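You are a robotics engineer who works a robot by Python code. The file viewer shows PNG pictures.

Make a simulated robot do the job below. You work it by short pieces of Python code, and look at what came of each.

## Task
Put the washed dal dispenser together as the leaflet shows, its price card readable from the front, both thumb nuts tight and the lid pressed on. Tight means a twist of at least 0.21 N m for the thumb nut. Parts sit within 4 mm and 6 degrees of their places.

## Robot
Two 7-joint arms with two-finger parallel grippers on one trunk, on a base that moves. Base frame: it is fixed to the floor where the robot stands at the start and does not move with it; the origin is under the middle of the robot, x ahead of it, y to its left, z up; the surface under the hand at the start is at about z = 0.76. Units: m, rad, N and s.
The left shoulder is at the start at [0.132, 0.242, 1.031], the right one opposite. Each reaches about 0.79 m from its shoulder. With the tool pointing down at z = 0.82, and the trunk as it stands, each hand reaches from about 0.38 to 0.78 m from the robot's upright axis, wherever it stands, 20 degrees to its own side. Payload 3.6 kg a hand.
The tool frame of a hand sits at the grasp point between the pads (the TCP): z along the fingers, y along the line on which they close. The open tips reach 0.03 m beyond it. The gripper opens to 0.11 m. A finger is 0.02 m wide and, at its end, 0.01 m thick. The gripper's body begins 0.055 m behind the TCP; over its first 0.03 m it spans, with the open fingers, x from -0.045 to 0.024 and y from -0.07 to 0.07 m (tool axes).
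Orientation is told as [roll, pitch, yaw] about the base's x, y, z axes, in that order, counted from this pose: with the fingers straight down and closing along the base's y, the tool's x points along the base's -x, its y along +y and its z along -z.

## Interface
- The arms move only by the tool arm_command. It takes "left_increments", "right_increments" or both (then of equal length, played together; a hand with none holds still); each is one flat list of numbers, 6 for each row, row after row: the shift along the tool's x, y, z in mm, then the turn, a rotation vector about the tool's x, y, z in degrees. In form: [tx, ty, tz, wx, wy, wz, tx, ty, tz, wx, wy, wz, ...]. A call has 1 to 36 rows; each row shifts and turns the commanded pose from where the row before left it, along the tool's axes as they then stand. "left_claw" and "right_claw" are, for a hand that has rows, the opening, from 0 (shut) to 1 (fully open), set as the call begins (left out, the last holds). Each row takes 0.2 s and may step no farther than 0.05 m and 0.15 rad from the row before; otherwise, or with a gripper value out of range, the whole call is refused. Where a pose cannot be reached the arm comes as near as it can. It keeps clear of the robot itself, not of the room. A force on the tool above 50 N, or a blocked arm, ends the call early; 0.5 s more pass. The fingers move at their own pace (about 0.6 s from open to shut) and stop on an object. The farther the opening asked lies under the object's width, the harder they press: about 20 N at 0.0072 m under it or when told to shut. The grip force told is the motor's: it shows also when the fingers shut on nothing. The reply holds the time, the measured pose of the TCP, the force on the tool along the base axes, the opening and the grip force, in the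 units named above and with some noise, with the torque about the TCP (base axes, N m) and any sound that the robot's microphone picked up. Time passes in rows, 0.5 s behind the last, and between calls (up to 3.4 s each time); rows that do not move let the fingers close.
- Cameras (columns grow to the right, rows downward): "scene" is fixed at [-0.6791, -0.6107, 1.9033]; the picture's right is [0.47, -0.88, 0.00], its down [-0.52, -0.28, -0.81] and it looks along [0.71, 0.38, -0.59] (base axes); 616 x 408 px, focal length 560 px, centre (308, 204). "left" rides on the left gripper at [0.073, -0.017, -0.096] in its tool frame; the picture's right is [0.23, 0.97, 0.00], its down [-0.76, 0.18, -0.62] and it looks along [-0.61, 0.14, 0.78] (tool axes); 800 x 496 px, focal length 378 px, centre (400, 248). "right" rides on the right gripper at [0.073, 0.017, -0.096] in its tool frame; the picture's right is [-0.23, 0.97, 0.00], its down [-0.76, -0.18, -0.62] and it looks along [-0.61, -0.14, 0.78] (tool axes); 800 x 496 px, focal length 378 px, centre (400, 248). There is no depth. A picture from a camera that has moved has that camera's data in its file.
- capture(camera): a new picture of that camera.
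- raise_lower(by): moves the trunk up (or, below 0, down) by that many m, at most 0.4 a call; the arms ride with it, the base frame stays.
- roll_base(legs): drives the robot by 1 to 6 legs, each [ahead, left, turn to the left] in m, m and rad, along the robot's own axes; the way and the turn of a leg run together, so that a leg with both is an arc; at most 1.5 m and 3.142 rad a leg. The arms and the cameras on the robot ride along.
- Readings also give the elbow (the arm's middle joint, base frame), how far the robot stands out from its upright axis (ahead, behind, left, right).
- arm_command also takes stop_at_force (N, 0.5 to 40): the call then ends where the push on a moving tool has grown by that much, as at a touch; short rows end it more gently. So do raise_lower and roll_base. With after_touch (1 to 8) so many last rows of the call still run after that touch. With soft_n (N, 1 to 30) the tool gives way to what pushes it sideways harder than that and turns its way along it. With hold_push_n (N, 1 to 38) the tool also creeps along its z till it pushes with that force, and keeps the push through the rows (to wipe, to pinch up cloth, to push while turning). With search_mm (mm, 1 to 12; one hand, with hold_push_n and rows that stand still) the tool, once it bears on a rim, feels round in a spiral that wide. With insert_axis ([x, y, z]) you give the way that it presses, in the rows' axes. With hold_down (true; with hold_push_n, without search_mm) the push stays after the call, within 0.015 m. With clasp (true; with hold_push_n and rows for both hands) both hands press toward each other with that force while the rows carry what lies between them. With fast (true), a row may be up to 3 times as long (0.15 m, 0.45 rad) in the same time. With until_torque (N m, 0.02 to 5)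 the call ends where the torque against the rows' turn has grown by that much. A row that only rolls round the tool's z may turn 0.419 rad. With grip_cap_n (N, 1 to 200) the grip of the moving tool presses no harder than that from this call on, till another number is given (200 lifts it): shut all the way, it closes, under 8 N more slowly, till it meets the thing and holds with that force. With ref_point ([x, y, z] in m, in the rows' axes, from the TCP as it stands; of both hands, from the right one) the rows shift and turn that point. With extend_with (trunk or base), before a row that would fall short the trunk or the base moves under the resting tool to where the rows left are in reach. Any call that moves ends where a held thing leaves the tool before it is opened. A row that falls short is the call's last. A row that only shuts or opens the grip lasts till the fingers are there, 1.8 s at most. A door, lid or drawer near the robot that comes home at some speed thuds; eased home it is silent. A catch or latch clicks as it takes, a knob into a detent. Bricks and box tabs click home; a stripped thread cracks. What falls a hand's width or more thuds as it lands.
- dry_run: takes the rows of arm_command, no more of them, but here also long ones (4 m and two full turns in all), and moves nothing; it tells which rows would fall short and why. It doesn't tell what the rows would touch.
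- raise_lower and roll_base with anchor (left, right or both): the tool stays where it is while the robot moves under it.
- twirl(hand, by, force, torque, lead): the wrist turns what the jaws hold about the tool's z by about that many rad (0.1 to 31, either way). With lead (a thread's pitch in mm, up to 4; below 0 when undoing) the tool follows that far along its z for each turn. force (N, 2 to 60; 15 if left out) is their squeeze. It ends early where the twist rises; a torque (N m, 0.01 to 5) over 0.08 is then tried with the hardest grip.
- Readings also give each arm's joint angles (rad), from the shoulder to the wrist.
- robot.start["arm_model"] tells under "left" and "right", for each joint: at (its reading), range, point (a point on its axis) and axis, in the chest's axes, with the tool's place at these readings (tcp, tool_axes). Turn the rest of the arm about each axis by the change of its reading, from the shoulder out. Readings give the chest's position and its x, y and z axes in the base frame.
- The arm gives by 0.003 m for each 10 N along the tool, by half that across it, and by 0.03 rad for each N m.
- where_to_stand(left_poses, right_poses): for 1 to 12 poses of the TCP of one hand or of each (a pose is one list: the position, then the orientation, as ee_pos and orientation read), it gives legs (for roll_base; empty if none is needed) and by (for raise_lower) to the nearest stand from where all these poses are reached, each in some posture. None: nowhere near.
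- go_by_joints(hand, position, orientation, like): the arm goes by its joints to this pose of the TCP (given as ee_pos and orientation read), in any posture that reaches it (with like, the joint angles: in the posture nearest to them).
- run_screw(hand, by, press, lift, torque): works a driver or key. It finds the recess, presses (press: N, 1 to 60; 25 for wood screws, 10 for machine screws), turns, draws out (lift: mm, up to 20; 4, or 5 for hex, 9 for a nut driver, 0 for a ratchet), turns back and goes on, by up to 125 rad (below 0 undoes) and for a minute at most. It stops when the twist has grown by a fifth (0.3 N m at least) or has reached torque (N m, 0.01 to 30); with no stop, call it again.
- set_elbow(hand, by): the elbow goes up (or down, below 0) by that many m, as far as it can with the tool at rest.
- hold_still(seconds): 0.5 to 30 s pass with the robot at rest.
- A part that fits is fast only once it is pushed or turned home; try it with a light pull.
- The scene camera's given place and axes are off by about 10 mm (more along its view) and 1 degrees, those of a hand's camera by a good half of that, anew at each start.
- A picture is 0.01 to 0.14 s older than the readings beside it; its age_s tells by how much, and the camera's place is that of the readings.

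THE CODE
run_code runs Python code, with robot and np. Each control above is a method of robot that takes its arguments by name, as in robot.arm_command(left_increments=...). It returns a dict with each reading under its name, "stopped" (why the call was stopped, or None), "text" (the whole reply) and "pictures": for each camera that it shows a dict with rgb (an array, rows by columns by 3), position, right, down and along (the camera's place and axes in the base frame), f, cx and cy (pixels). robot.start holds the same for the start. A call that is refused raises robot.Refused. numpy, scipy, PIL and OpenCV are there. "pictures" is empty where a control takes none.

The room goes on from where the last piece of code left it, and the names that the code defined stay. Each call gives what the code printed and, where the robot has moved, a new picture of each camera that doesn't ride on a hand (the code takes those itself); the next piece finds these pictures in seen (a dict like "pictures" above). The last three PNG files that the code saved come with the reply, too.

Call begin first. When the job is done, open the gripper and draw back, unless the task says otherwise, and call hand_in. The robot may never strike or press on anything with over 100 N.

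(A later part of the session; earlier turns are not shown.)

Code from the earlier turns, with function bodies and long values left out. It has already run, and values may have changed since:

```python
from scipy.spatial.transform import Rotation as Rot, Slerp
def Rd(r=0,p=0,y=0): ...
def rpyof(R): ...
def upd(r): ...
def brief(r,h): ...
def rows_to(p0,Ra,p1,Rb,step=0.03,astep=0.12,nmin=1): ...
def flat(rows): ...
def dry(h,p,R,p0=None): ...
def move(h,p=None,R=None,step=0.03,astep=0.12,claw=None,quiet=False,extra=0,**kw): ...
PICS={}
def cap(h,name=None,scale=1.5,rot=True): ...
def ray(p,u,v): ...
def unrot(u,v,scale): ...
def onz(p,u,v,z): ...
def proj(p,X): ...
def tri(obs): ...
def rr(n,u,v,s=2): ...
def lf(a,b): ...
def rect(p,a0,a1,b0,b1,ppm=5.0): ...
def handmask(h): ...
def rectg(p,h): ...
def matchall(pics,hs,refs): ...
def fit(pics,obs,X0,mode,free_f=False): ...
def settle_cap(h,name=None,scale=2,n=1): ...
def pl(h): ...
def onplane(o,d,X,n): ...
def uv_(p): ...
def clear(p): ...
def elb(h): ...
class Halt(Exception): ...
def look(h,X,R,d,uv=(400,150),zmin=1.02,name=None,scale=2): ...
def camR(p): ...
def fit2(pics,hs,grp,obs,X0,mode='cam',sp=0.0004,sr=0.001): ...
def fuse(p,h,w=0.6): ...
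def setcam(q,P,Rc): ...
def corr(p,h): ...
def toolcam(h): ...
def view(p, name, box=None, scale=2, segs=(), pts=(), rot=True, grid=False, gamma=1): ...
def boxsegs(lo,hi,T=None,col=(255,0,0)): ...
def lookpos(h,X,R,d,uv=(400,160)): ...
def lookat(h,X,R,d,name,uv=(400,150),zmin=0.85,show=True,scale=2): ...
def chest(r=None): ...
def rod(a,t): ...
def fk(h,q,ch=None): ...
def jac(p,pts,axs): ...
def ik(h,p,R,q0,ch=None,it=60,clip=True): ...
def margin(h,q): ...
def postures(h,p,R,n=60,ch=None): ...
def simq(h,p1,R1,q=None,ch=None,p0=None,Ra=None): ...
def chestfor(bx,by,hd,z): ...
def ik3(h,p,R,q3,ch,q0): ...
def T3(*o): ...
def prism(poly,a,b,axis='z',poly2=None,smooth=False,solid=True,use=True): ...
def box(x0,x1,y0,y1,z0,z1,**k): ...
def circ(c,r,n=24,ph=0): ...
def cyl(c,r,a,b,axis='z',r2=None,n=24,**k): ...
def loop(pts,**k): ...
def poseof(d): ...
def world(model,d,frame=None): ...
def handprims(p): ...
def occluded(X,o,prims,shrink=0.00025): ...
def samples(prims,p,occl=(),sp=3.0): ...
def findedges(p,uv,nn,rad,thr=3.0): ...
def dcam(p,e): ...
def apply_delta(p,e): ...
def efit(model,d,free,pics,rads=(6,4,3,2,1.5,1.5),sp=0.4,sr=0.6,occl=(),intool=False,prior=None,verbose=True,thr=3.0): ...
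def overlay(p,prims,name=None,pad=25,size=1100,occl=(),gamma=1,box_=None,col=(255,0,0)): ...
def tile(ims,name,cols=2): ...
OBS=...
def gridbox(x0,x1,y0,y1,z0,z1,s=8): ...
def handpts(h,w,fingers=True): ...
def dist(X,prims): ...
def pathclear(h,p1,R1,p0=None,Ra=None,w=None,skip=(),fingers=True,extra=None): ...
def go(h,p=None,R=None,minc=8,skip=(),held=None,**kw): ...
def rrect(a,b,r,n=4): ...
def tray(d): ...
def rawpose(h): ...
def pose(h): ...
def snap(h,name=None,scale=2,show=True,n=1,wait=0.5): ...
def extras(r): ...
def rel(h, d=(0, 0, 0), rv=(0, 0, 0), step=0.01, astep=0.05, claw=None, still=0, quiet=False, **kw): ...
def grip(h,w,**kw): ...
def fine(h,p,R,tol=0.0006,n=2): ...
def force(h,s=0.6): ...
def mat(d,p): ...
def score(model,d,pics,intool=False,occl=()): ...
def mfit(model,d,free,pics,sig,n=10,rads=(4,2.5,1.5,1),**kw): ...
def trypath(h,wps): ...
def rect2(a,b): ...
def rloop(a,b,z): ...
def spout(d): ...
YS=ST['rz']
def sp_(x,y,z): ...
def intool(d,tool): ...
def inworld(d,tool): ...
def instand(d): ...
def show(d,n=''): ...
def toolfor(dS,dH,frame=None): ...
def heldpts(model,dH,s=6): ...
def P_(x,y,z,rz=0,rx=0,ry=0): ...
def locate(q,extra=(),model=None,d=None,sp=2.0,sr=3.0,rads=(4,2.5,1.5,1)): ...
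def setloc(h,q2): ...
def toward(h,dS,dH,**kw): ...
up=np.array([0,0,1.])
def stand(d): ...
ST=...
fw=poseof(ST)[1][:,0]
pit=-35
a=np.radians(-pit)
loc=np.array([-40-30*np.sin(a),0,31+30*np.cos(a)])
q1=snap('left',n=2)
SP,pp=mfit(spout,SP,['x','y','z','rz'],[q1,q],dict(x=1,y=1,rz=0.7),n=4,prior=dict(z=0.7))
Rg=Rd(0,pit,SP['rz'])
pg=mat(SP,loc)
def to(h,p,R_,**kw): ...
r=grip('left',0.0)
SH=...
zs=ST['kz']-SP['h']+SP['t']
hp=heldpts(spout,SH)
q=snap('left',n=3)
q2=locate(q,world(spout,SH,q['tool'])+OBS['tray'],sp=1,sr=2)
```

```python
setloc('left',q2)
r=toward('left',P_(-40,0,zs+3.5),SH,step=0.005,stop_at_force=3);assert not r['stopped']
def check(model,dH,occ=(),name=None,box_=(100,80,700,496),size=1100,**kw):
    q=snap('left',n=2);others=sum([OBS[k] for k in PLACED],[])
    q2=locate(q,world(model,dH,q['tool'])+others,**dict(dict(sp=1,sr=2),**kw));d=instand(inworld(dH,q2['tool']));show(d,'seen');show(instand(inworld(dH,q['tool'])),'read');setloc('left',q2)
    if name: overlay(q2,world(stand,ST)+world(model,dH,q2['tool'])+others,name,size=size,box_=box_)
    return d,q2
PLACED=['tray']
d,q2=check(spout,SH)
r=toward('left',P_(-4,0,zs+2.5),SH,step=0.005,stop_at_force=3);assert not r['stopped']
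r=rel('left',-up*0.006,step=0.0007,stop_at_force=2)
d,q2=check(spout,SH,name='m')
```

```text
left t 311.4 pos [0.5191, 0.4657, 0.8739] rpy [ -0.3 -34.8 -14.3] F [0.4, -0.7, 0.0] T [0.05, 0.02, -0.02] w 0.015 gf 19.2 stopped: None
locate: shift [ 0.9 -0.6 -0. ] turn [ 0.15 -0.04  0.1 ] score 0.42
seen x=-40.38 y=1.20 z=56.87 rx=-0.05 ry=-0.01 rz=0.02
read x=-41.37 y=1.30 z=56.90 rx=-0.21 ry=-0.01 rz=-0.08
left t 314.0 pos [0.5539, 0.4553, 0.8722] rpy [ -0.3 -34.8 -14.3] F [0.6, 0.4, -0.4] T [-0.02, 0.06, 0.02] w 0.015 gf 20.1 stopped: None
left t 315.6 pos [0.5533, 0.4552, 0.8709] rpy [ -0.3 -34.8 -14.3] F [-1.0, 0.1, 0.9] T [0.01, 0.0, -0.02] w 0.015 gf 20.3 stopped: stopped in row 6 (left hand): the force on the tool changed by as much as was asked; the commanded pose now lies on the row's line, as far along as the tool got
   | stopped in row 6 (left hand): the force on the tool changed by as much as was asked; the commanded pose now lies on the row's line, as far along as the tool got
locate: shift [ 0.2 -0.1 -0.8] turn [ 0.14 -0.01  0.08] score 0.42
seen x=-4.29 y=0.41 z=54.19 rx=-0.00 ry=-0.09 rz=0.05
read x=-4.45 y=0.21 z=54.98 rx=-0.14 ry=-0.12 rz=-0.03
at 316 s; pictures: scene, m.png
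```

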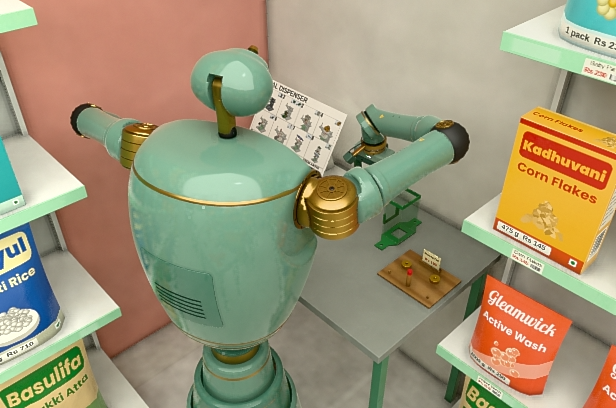

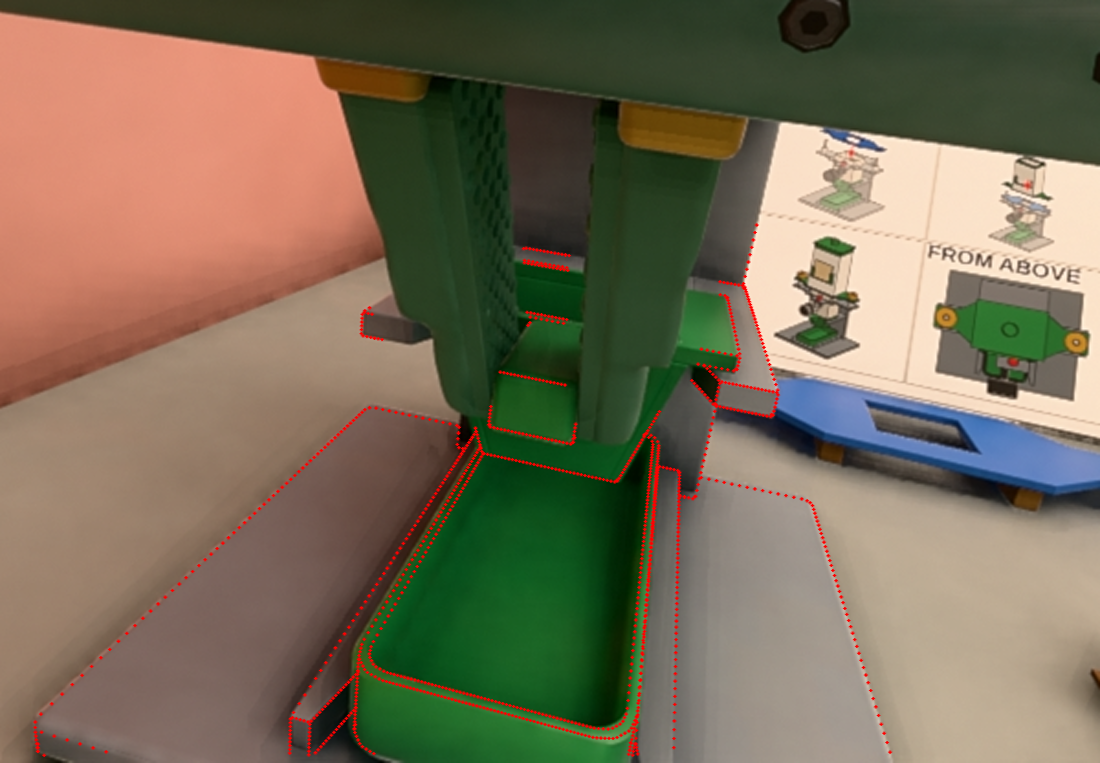

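```python
rel('left',up*0.0005,quiet=True)
r=rel('left',fw*0.008,step=0.0007,stop_at_force=2.5)
d,q2=check(spout,SH)
rel('left',-fw*0.0005-up*0.0004,still=1)
grip('left',0.028)
r=rel('left',-fw*0.05+up*0.02,step=0.005,stop_at_force=3)
grip('left',0.11)
go('left',sp_(-110,0,165),Rd(0,-25,YS))
q=snap('left','k2',n=3,show=False)
SPW=inworld(dict(SP,x=0,y=0,z=zs+0.5,rx=0,ry=0,rz=0),poseof(ST))
q2=locate(q,world(spout,SPW)+OBS['tray'])
SPW,_=efit(spout,SPW,['x','y','z','rz'],[q2],sp=0.01,sr=0.01,rads=(2.5,1.5,1),occl=OBS['stand'],prior=dict(z=0.5));show(instand(SPW))
overlay(q2,world(stand,ST)+world(spout,SPW),'m',size=1100,box_=(150,100,650,496))
OBS['spout']=world(spout,SPW);PLACED.append('spout')
```

```text
left t 319.6 pos [0.5569, 0.4531, 0.8707] rpy [ -0.4 -34.8 -14.2] F [-0.4, 0.6, 0.6] T [-0.04, -0.01, -0.01] w 0.015 gf 19.7 stopped: stopped in row 12 (left hand): the force on the tool changed by as much as was asked; the commanded pose now lies on the row's line, as far along as the tool got
   | stopped in row 12 (left hand): the force on the tool changed by as much as was asked; the commanded pose now lies on the row's line, as far along as the tool got
locate: shift [ 1.  -0.4 -0.2] turn [ 0.2  -0.03  0.08] score 0.43
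seen x=0.45 y=-0.46 z=54.37 rx=-0.11 ry=0.02 rz=0.04
read x=-0.58 y=-0.56 z=54.63 rx=-0.31 ry=-0.01 rz=-0.04
left t 320.5 pos [0.5569, 0.4532, 0.8705] rpy [ -0.4 -34.8 -14.2] F [0.4, 0.2, -0.1] T [0.03, 0.03, 0.03] w 0.015 gf 20.1 stopped: None
left t 321.5 pos [0.5573, 0.4533, 0.871] rpy [ -0.4 -34.8 -14.2] F [0.0, -0.1, 0.1] T [0.0, 0.0, -0.02] w 0.0282 gf 0.0 stopped: None
left t 324.1 pos [0.5083, 0.4666, 0.8897] rpy [ -0.4 -34.8 -14.2] F [-0.4, 0.2, -0.3] T [0.02, 0.04, 0.01] w 0.0282 gf 0.1 stopped: None
left t 325.5 pos [0.5088, 0.4667, 0.8893] rpy [ -0.4 -34.7 -14.2] F [-1.2, 0.9, -0.4] T [0.0, -0.01, 0.01] w 0.1101 gf 0.0 stopped: None
left t 326.7 pos [0.5075, 0.4667, 0.9262] rpy [  0.2 -25.  -14.1] F [0.5, 0.0, -0.3] T [0.01, -0.05, -0.01] w 0.1101 gf 0.1 stopped: None
   elbow [0.1796 0.551  1.2323] 0.14 q [1.375, 1.47, -1.763, 1.791, 1.548, -0.787, 0.374]
locate: shift [ 0.1 -0.1 -0.5] turn [ 0.05 -0.07 -0.03] score 0.51
n 260 med 0.24 x=614.21(0.35) y=438.89(0.10) z=813.82(0.22) rz=-14.25(0.13)
 x=0.30 y=0.01 z=53.82 rx=0.00 ry=0.00 rz=-0.04
at 327 s; pictures: scene, m.png
```

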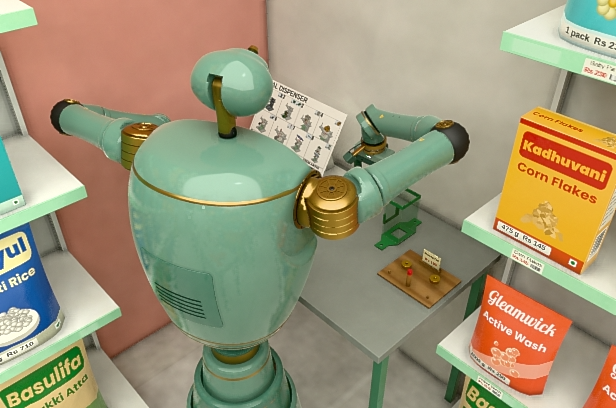

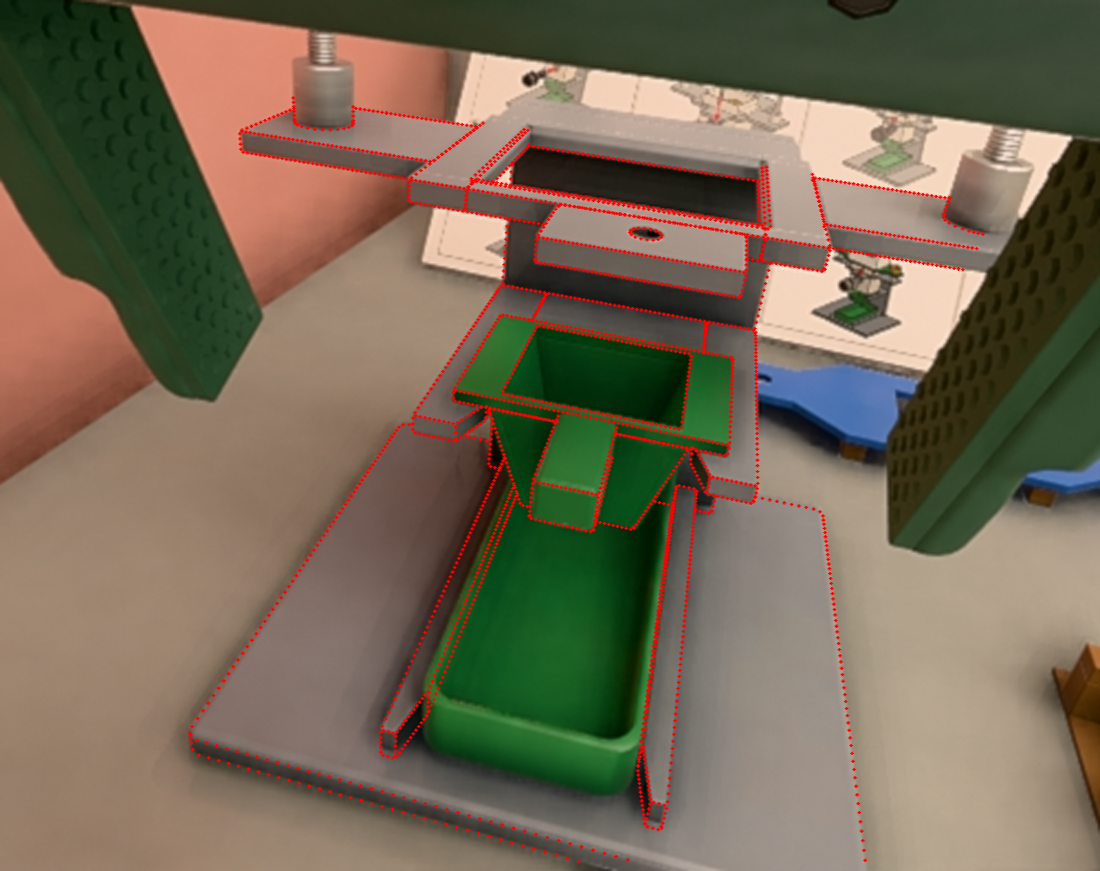

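```python
go('left',sp_(-125,-60,230),Rd(0,-15,YS),quiet=True)
go('left',[0.56,0.16,0.98],Rd(0,-5,-20),quiet=True)
lookat('left',[0.655,0.07,0.81],Rd(0,-15,-25),0.2,'m1',uv=(400,150),zmin=0.88,scale=1.6)
lookat('left',[0.655,0.07,0.82],Rd(0,5,-25),0.21,'m2',uv=(400,170),zmin=0.88,scale=1.6)
```

```text
left t 335.1 pos [0.6261, 0.0821, 0.8969] rpy [ -0.1 -15.  -25.1] F [-0.8, 0.1, -0.5] T [-0.01, 0.0, -0.01] w 0.1101 gf 0.1 stopped: None
   elbow [0.4123 0.3218 1.1682] 0.337 q [1.374, 0.358, -1.679, 1.328, 1.548, -1.283, 0.995]
left t 336.8 pos [0.6425, 0.0737, 0.9196] rpy [ -0.3   5.3 -25. ] F [-0.7, -0.1, 0.6] T [-0.01, 0.01, -0.03] w 0.1101 gf 0.1 stopped: None
   elbow [0.4256 0.2249 1.1753] 0.392 q [1.426, 0.045, -1.632, 0.726, 2.018, -1.719, 0.787]
at 337 s; pictures: scene, m1.png, m2.png
```

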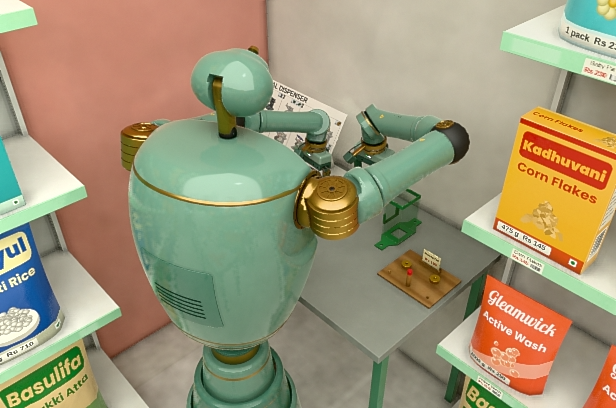

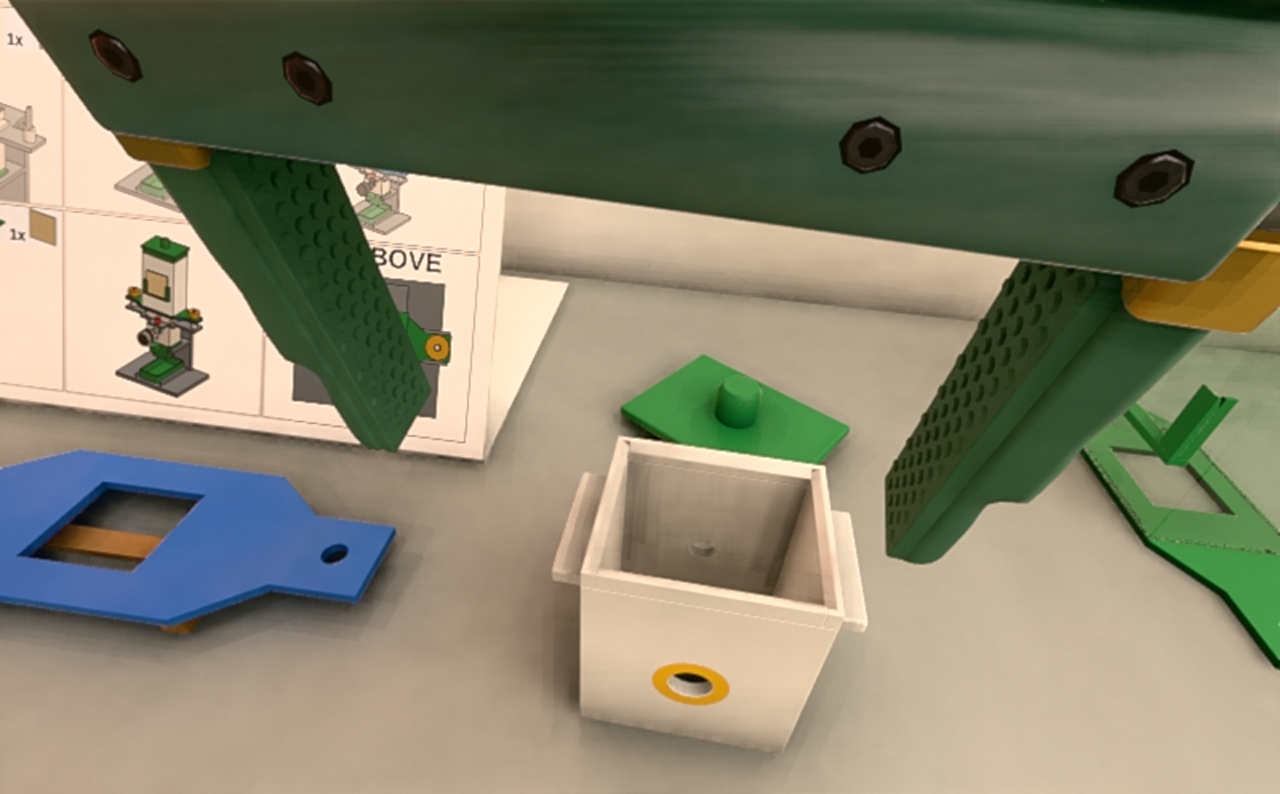

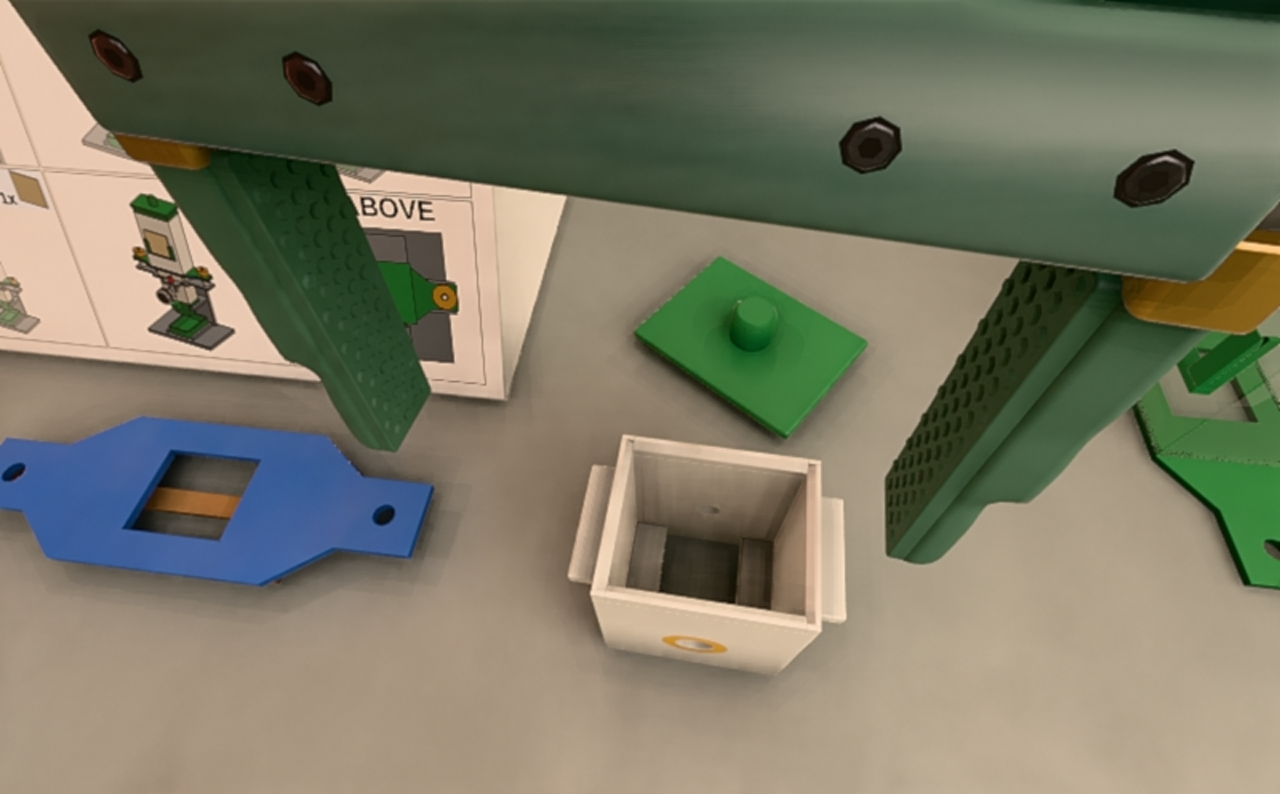

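```python
def T3s(*o):
    X,e=tri([rr(*k) for k in o]);return X
A=[T3s(('m1',619,436,1.6),('m2',624,435,1.6),('e2',936,423)),T3s(('m1',825,465,1.6),('m2',821,461,1.6),('e2',1078,443)),T3s(('m1',843,612,1.6),('m2',822,624,1.6),('e2',1110,474)),T3s(('m1',582,570,1.6),('m2',591,590,1.6),('e2',940,450))]
print(A);c=np.mean(A,0);dy=A[0]+A[3]-A[1]-A[2];yw=np.arctan2(-dy[0],dy[1]);Rz=Rot.from_euler('z',yw).as_matrix()
for n,o in dict(bush=(('m1',690,684,1.6),('m2',695,644,1.6),('e2',1003,562)),earL=(('m1',553,571,1.6),('m2',569,577,1.6)),earLb=(('m1',584,473,1.6),('m2',593,464,1.6)),bot=(('m1',782,752,1.6),('m2',778,675,1.6),('e2',1065,644)),back=(('m1',703,548,1.6),('m2',710,510,1.6))).items(): print(n,(Rz.T@(T3s(*o)-c*[1,1,0]-[0,0,0.7612])*1000).round(1))
def xloop(c,r,x,n=20): return loop(np.c_[np.full(n,x),circ(c,r,n)])
def housing(d):
    g=type('g',(),d)
    o=[box(-g.a,g.a,-g.b,g.b,0,g.h),rloop(g.ia,g.ib,g.h),xloop((0,g.bz),g.br,-g.a),xloop((0,g.bz),g.bi,-g.a)]
    for s in(1,-1): o.append(box(-g.ea,g.ea,s*g.b,s*g.eb,g.ez0,g.ez1))
    return o
HO=dict(x=c[0]*1000,y=c[1]*1000,z=761.2,rz=np.degrees(yw),a=np.linalg.norm(A[0]-A[3])*500,b=np.linalg.norm(dy)*250,h=c[2]*1000-761.2,ia=23.5,ib=29.5,bz=33,br=10,bi=6,ea=19,eb=39.5,ez0=60,ez1=64);print(HO)
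tile([overlay(PICS[k],world(housing,HO),size=530) for k in('m1','m2','e2')],'m',3)
```

```text
[array([0.6784, 0.0716, 0.8379]), array([0.6548, 0.0109, 0.8386]), array([0.6067, 0.0288, 0.8374]), array([0.6301, 0.0908, 0.8367])]
bush [-27.7   0.   33.4]
earL [-20.7  42.   65.8]
earLb [19.9 42.8 63.9]
bot [-27.1 -33.2   1.4]
back [21.6 -0.3 34.5]
{'x': np.float64(642.4898962141394), 'y': np.float64(50.515190645003564), 'z': 761.2, 'rz': np.float64(-20.921437835134224), 'a': np.float64(25.99694174788672), 'b': np.float64(32.85994685930543), 'h': np.float64(76.46756500240826), 'ia': 23.5, 'ib': 29.5, 'bz': 33, 'br': 10, 'bi': 6, 'ea': 19, 'eb': 39.5, 'ez0': 60, 'ez1': 64}
at 337 s; pictures: m.png
```

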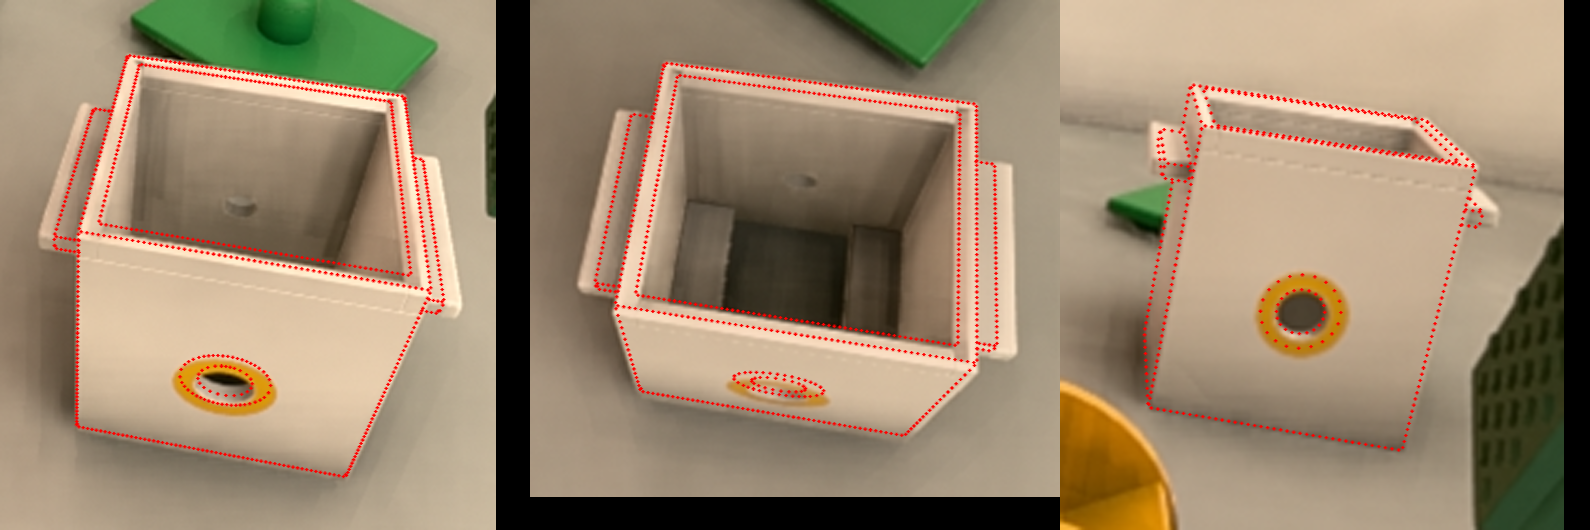

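```python
HO.update(eb=42.5,ea=20,ez1=65,ez0=61,br=11,bi=6.5,a=26.8,bz=33)
HO,pp=mfit(housing,HO,[k for k in HO if k!='z'],[PICS[k] for k in('m1','m2','e2','j1','j2','b1')],dict(a=0.5,b=0.5,h=0.5,ia=0.5),n=3,rads=(3,2,1.5,1),prior={k:1.5 for k in HO})
tile([overlay(p,world(housing,HO),size=530) for p in pp[:3]],'m',3)
OBS['housing']=world(housing,HO)
```

```text
score 0.65 x=642.50 y=50.70 rz=-20.96 a=27.19 b=33.01 h=75.96 ia=24.91 ib=28.68 bz=31.84 br=11.28 bi=6.67 ea=19.95 eb=43.00 ez0=60.53 ez1=64.42
at 337 s; pictures: m.png
```

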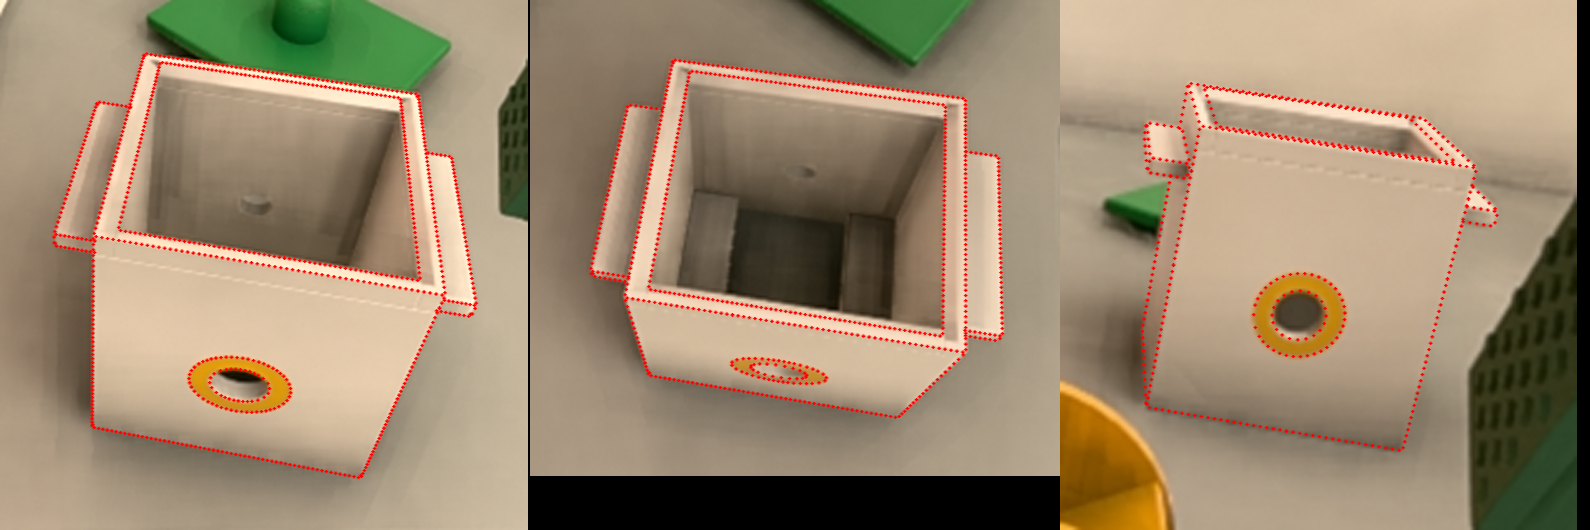

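```python
Rg=Rd(0,0,HO['rz']);pg=mat(HO,(0,0,96.2));print(dry('left',pg,Rg))
trypath('left',[(pg,Rg)])
go('left',pg+[0,0,0.03],Rg,claw=0.085/0.11)
q=snap('left',n=2);q2=locate(q,model=housing,d=HO,sp=1.5,sr=1.5);setloc('left',q2)
assert score(housing,HO,[q2])>0.4
r=to('left',pg,Rg,step=0.005,stop_at_force=3);assert not r['stopped']
r=grip('left',0.055);q=snap('left');del OBS['housing']
HH=intool(HO,q['tool']);show(HH)
r=rel('left',(0,0,0.04))
q=snap('left',n=3)
HH.update(y=0,rx=180,rz=180)
HH,_=mfit(housing,HH,['x','y','z','rx','ry','rz'],[q],dict(x=0.7,z=0.7,ry=0.7),n=4,intool=True,prior=dict(x=1,y=0.5,z=1,ry=1.5,rz=0.5,rx=0.5))
overlay(q,world(housing,HH,q['tool']),'m',size=700)
```

```text
every row is in reach
[0.643 0.051 0.857] ok True min clear 0.392 margin 0.36 elbow [0.415 0.201 1.144] [ 1.32 -0.04 -1.67  0.61  1.86 -1.47  0.75]
left t 338.1 pos [0.6434, 0.0508, 0.8892] rpy [ -0.1   0.3 -21. ] F [-0.8, 0.0, 0.1] T [0.02, -0.02, -0.02] w 0.0853 gf 0.2 stopped: None
   elbow [0.4219 0.2149 1.1596] 0.392 q [1.372, 0.014, -1.651, 0.724, 1.892, -1.553, 0.834]
locate: shift [-0.1  0.5 -0.2] turn [-0.02  0.01 -0.04] score 0.65
left t 340.3 pos [0.6418, 0.0506, 0.856] rpy [  0.   -0.2 -21. ] F [0.9, -0.1, 0.2] T [0.0, -0.02, 0.02] w 0.0853 gf 0.0 stopped: None
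left t 341.3 pos [0.6423, 0.0503, 0.8564] rpy [  0.1  -0.3 -21.1] F [-0.2, 0.3, -0.1] T [0.02, -0.02, 0.03] w 0.0657 gf 19.9 stopped: None
 x=0.49 y=-0.64 z=95.32 rx=179.89 ry=-0.31 rz=179.89
left t 343.2 pos [0.6429, 0.0525, 0.896] rpy [ -0.1  -0.3 -21. ] F [-0.3, -0.7, -1.1] T [-0.01, -0.01, 0.03] w 0.0657 gf 20.1 stopped: None
score 0.58 x=0.47 y=-0.44 z=94.97 rx=179.94 ry=-0.35 rz=179.90
at 344 s; pictures: scene, m.png
```

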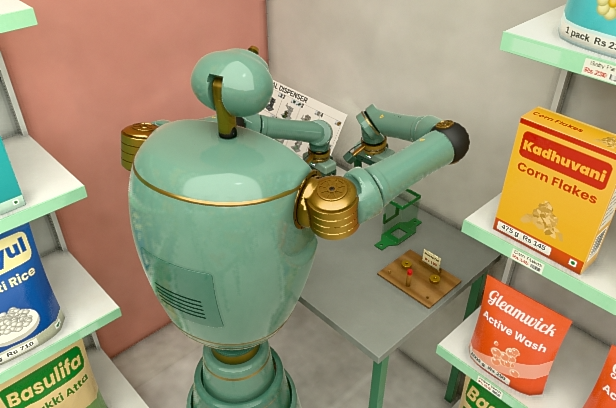

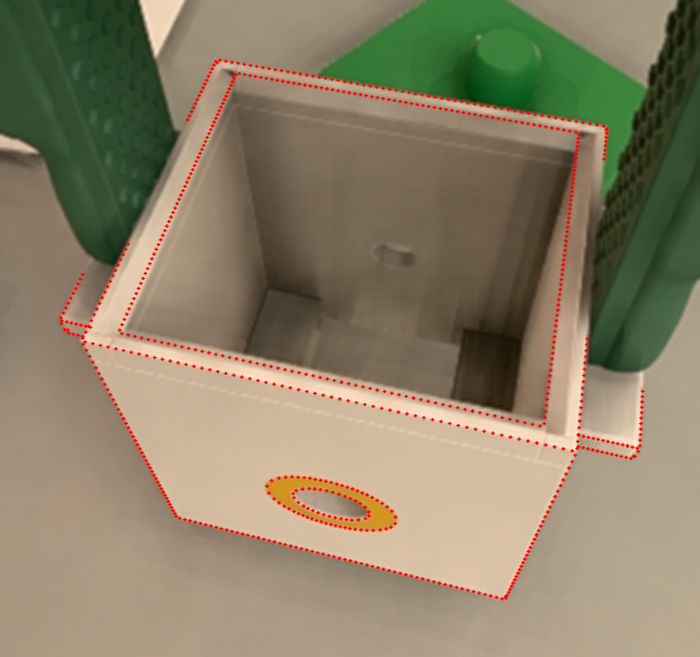

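```python
hp=heldpts(housing,HH)
go('left',[0.62,0.12,1.0],Rd(0,0,-18),held=hp,quiet=True)
go('left',[0.60,0.22,1.085],Rd(0,0,YS),held=hp,quiet=True)
go('left',*toolfor(P_(0,0,228),HH),held=hp)
go('left',*toolfor(P_(0,0,167),HH),held=hp)
d,q2=check(housing,HH)
r=toward('left',P_(0,0,160),HH,step=0.003,still=1)
d,q2=check(housing,HH,name='m',box_=(150,150,650,496),size=1200)
```

```text
left t 349.9 pos [0.614, 0.4377, 1.0826] rpy [  0.1  -0.4 -14.5] F [0.4, -0.3, -1.3] T [0.03, 0.0, -0.03] w 0.0657 gf 19.8 stopped: None
   elbow [0.3278 0.4817 1.2628] 0.258 q [1.747, 0.962, -1.62, 1.201, 2.241, -1.944, 0.621]
left t 350.9 pos [0.6144, 0.4393, 1.0212] rpy [ -0.1  -0.4 -14.5] F [-0.3, 0.2, -1.4] T [-0.02, 0.02, -0.01] w 0.0657 gf 19.9 stopped: None
   elbow [0.3265 0.4817 1.2364] 0.241 q [1.616, 0.96, -1.604, 1.197, 2.128, -1.785, 0.545]
locate: shift [-0.4  0.   0.7] turn [ 0.05  0.02 -0.07] score 0.46
seen x=0.93 y=-0.12 z=167.57 rx=-0.12 ry=-0.06 rz=-0.22
read x=1.38 y=-0.12 z=166.87 rx=-0.15 ry=-0.09 rz=-0.15
left t 352.6 pos [0.6134, 0.4406, 1.015] rpy [  0.3  -0.1 -14. ] F [-0.1, -0.2, -1.0] T [0.02, -0.03, 0.05] w 0.0657 gf 19.9 stopped: None
locate: shift [-0.7  0.3  0.6] turn [-0.01  0.03 -0.04] score 0.46
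seen x=-1.32 y=1.55 z=160.53 rx=0.22 ry=0.27 rz=0.31
read x=-0.54 y=1.48 z=159.96 rx=0.23 ry=0.24 rz=0.35
at 353 s; pictures: scene, m.png
```

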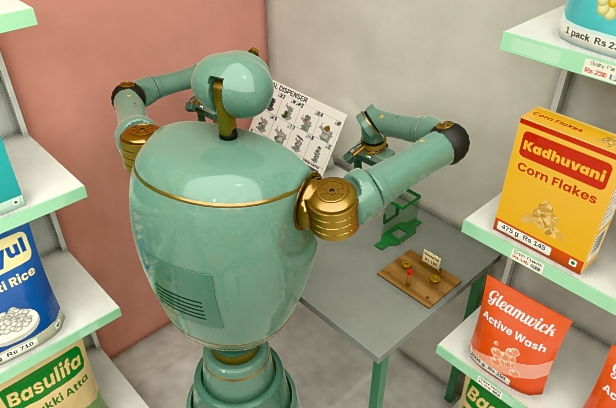

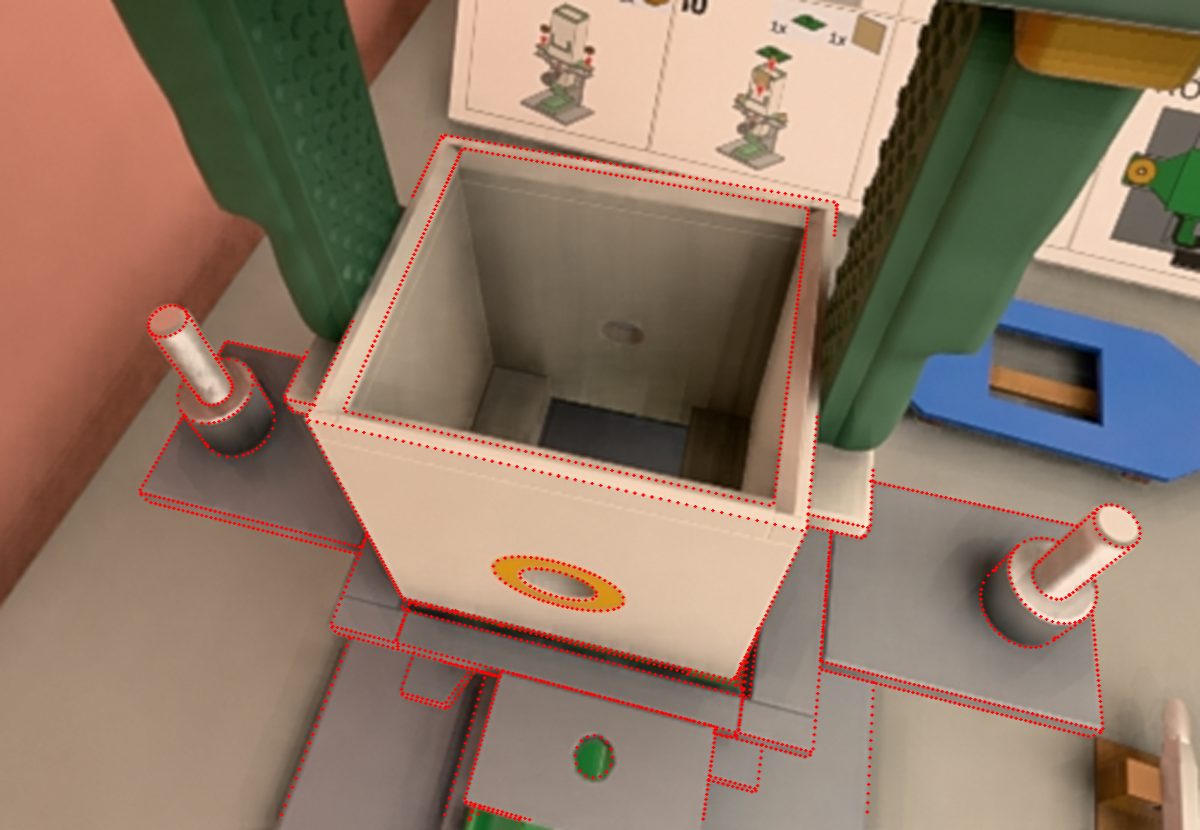

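```python
def shift(h,d,tgt,gain=1.0,**kw):
    e=np.array([0 if t is None else t-d[k] for k,t in zip('xyz',tgt)])*[gain,gain,1]
    return rel(h,poseof(ST)[1]@e/1000,**dict(dict(step=0.003,still=1,quiet=True),**kw))
for i in range(3):
    shift('left',d,(0,0,159),0.85);d,q2=check(housing,HH)
    if max(abs(d['x']),abs(d['y']))<0.45: break
r=rel('left',-up*0.012,step=0.002,stop_at_force=3)
d,q2=check(housing,HH)
```

```text
locate: shift [0.3 0.7 0.6] turn [ 0.02  0.02 -0.06] score 0.47
seen x=0.49 y=0.93 z=159.06 rx=0.26 ry=0.30 rz=0.28
read x=0.47 y=0.13 z=158.50 rx=0.24 ry=0.28 rz=0.34
locate: shift [-0.3  0.4  0.1] turn [ 0.04  0.06 -0.05] score 0.45
seen x=-0.50 y=-0.07 z=159.28 rx=0.22 ry=0.31 rz=0.28
read x=0.02 y=-0.44 z=159.17 rx=0.19 ry=0.24 rz=0.32
locate: shift [-0.5  0.7  1.4] turn [ 0.02  0.05 -0.08] score 0.47
seen x=0.12 y=0.14 z=159.26 rx=0.20 ry=0.28 rz=0.27
read x=0.83 y=-0.41 z=157.91 rx=0.19 ry=0.23 rz=0.35
left t 357.8 pos [0.6131, 0.4381, 1.0017] rpy [  0.5  -0.1 -14. ] F [0.6, 0.2, -0.4] T [0.07, -0.03, -0.03] w 0.0657 gf 20.0 stopped: None
locate: shift [ 0.8 -0.3  0.6] turn [-0.07 -0.03 -0.1 ] score 0.43
seen x=-0.11 y=-0.58 z=146.62 rx=0.38 ry=0.32 rz=0.23
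read x=-1.07 y=-0.44 z=146.01 rx=0.44 ry=0.37 rz=0.33
at 358 s; pictures: scene
```

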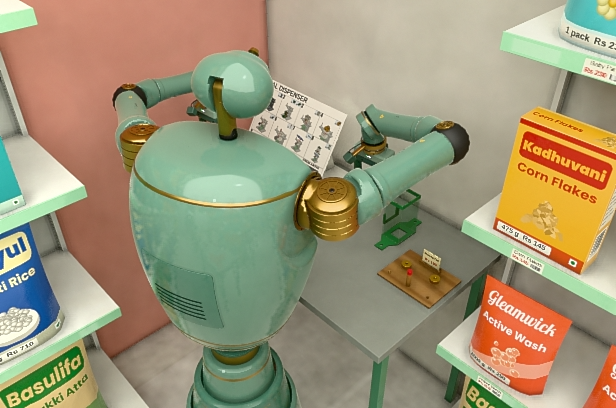

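```python
r=rel('left',-up*0.045,step=0.004,stop_at_force=4)
d,q2=check(housing,HH)
if not r['stopped']:
    r=rel('left',-up*0.010,step=0.001,stop_at_force=3)
    d,q2=check(housing,HH,name='m',box_=(150,150,650,496),size=1000)
```

```text
left t 361.1 pos [0.6132, 0.4396, 0.9577] rpy [  0.3  -0.1 -14. ] F [0.6, 0.1, -1.2] T [0.01, -0.01, -0.03] w 0.0657 gf 20.2 stopped: None
locate: shift [-0.3  0.3 -0.3] turn [-0.11  0.05 -0.04] score 0.39
seen x=-0.29 y=0.14 z=102.29 rx=0.13 ry=0.27 rz=0.26
read x=0.13 y=0.14 z=102.56 rx=0.24 ry=0.25 rz=0.30
left t 364.2 pos [0.6137, 0.439, 0.9526] rpy [  0.3  -0.1 -14. ] F [0.7, 0.5, 0.4] T [-0.02, 0.0, -0.04] w 0.0657 gf 20.1 stopped: stopped in row 10 (left hand): the force on the tool changed by as much as was asked; the commanded pose now lies on the row's line, as far along as the tool got
   | stopped in row 10 (left hand): the force on the tool changed by as much as was asked; the commanded pose now lies on the row's line, as far along as the tool got
locate: shift [ 0.1  0.2 -0.9] turn [-0.11 -0.   -0.12] score 0.40
seen x=0.33 y=0.10 z=96.48 rx=0.09 ry=0.28 rz=0.25
read x=0.28 y=0.05 z=97.38 rx=0.20 ry=0.31 rz=0.37
at 365 s; pictures: scene, m.png
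```

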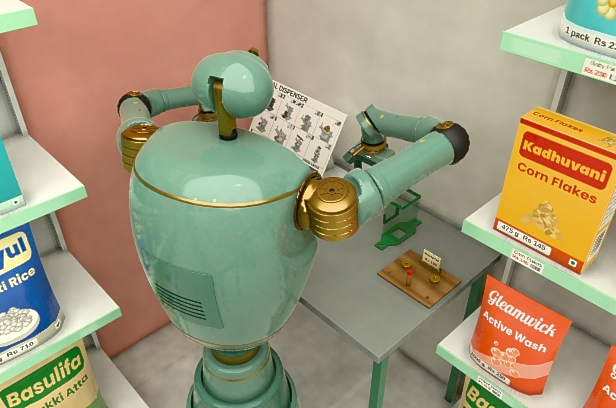

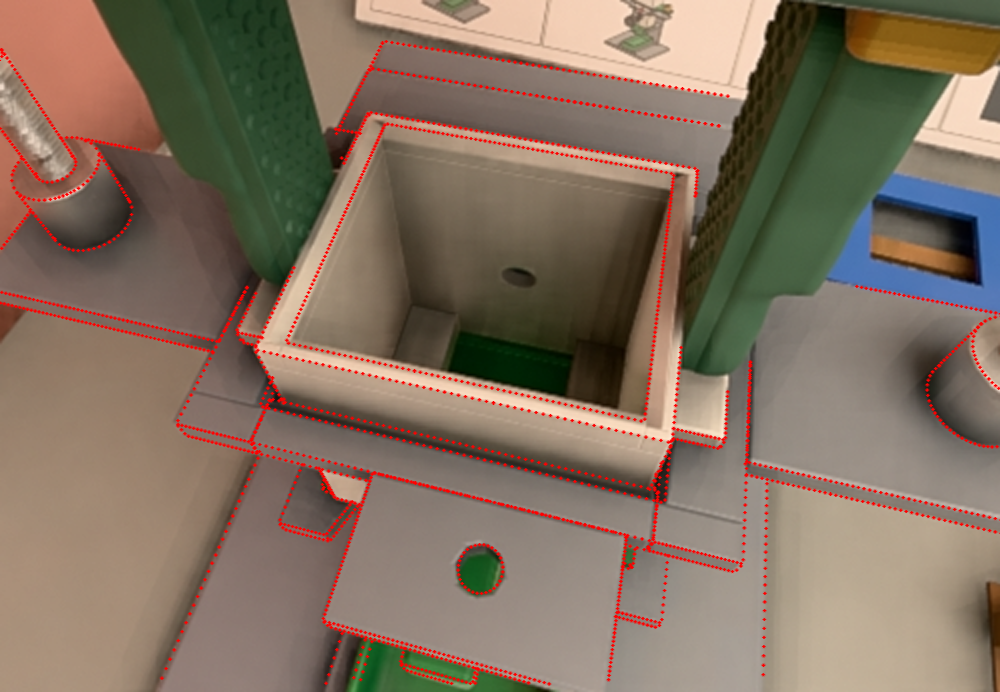

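```python
grip('left',0.082)
rel('left',up*0.075,step=0.015)
grip('left',0.11)
q=snap('left','k3',n=3,show=False)
HOW=inworld(dict(HO,x=0,y=0,z=96.2,rx=0,ry=0,rz=0),poseof(ST))
q2=locate(q,world(housing,HOW)+OBS['tray']+OBS['spout'])
HOW,_=efit(housing,HOW,['x','y','z','rz'],[q2],sp=0.01,sr=0.01,rads=(2,1.5,1),occl=OBS['stand'],prior=dict(z=0.5));show(instand(HOW))
OBS['housing']=world(housing,HOW);PLACED.append('housing')
go('left',[0.52,0.22,1.02],Rd(0,0,-25),quiet=True)
lookat('left',[0.49,0.18,0.79],Rd(0,12,-30),0.195,'n1',uv=(400,150),zmin=0.865,show=False)
lookat('left',[0.49,0.18,0.79],Rd(0,-30,-35),0.19,'n2',uv=(400,130),zmin=0.86,show=False)
lookat('left',[0.49,0.18,0.79],Rd(0,0,35),0.2,'n3',uv=(400,150),zmin=0.865,show=False)
tile([view(PICS[k],None,(280,220,540,480),3) for k in('n1','n2','n3')],'m',3)
```

```text
left t 365.6 pos [0.6135, 0.4395, 0.9525] rpy [  0.2   0.  -14. ] F [0.0, 0.4, -0.1] T [0.02, -0.01, -0.01] w 0.0817 gf 0.0 stopped: None
left t 367.3 pos [0.6132, 0.4384, 1.0271] rpy [  0.3  -0.1 -14. ] F [0.0, -0.7, 0.1] T [0.02, 0.01, 0.01] w 0.0817 gf 0.1 stopped: None
left t 368.2 pos [0.6141, 0.4392, 1.0266] rpy [  0.2   0.  -14. ] F [0.5, 0.2, -0.2] T [-0.06, 0.03, 0.02] w 0.1095 gf 0.1 stopped: None
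locate: shift [-0.9  0.4  1. ] turn [ 0.04  0.06 -0.09] score 0.43
n 357 med 0.24 x=614.39(0.07) y=438.70(0.04) z=856.62(0.17) rz=-13.94(0.09)
 x=0.51 y=-0.14 z=96.62 rx=0.00 ry=0.00 rz=0.27
left t 373.6 pos [0.5012, 0.1721, 0.8765] rpy [ -0.1  12.3 -29.7] F [-1.4, 0.4, 0.2] T [-0.01, -0.03, -0.02] w 0.1095 gf 0.0 stopped: None
   elbow [0.3909 0.3772 1.1646] 0.299 q [1.377, 0.553, -1.77, 1.587, 1.939, -1.691, 1.073]
left t 376.4 pos [0.4613, 0.205, 0.8677] rpy [ -0.1 -30.3 -35. ] F [0.1, -0.4, 0.7] T [-0.02, 0.0, -0.01] w 0.1095 gf 0.0 stopped: None
   elbow [0.2636 0.5    1.1437] 0.139 q [1.016, 1.065, -1.63, 2.14, 0.806, -0.962, 1.047]
left t 382.5 pos [0.4853, 0.1755, 0.8841] rpy [ 0.2 -0.1 34.7] F [0.6, -0.1, 0.2] T [-0.01, 0.0, 0.02] w 0.1095 gf 0.0 stopped: None
   elbow [0.3506 0.4246 1.1373] 0.241 q [1.208, 0.723, -1.559, 1.859, 1.658, -1.674, 2.286]
at 383 s; pictures: scene
```

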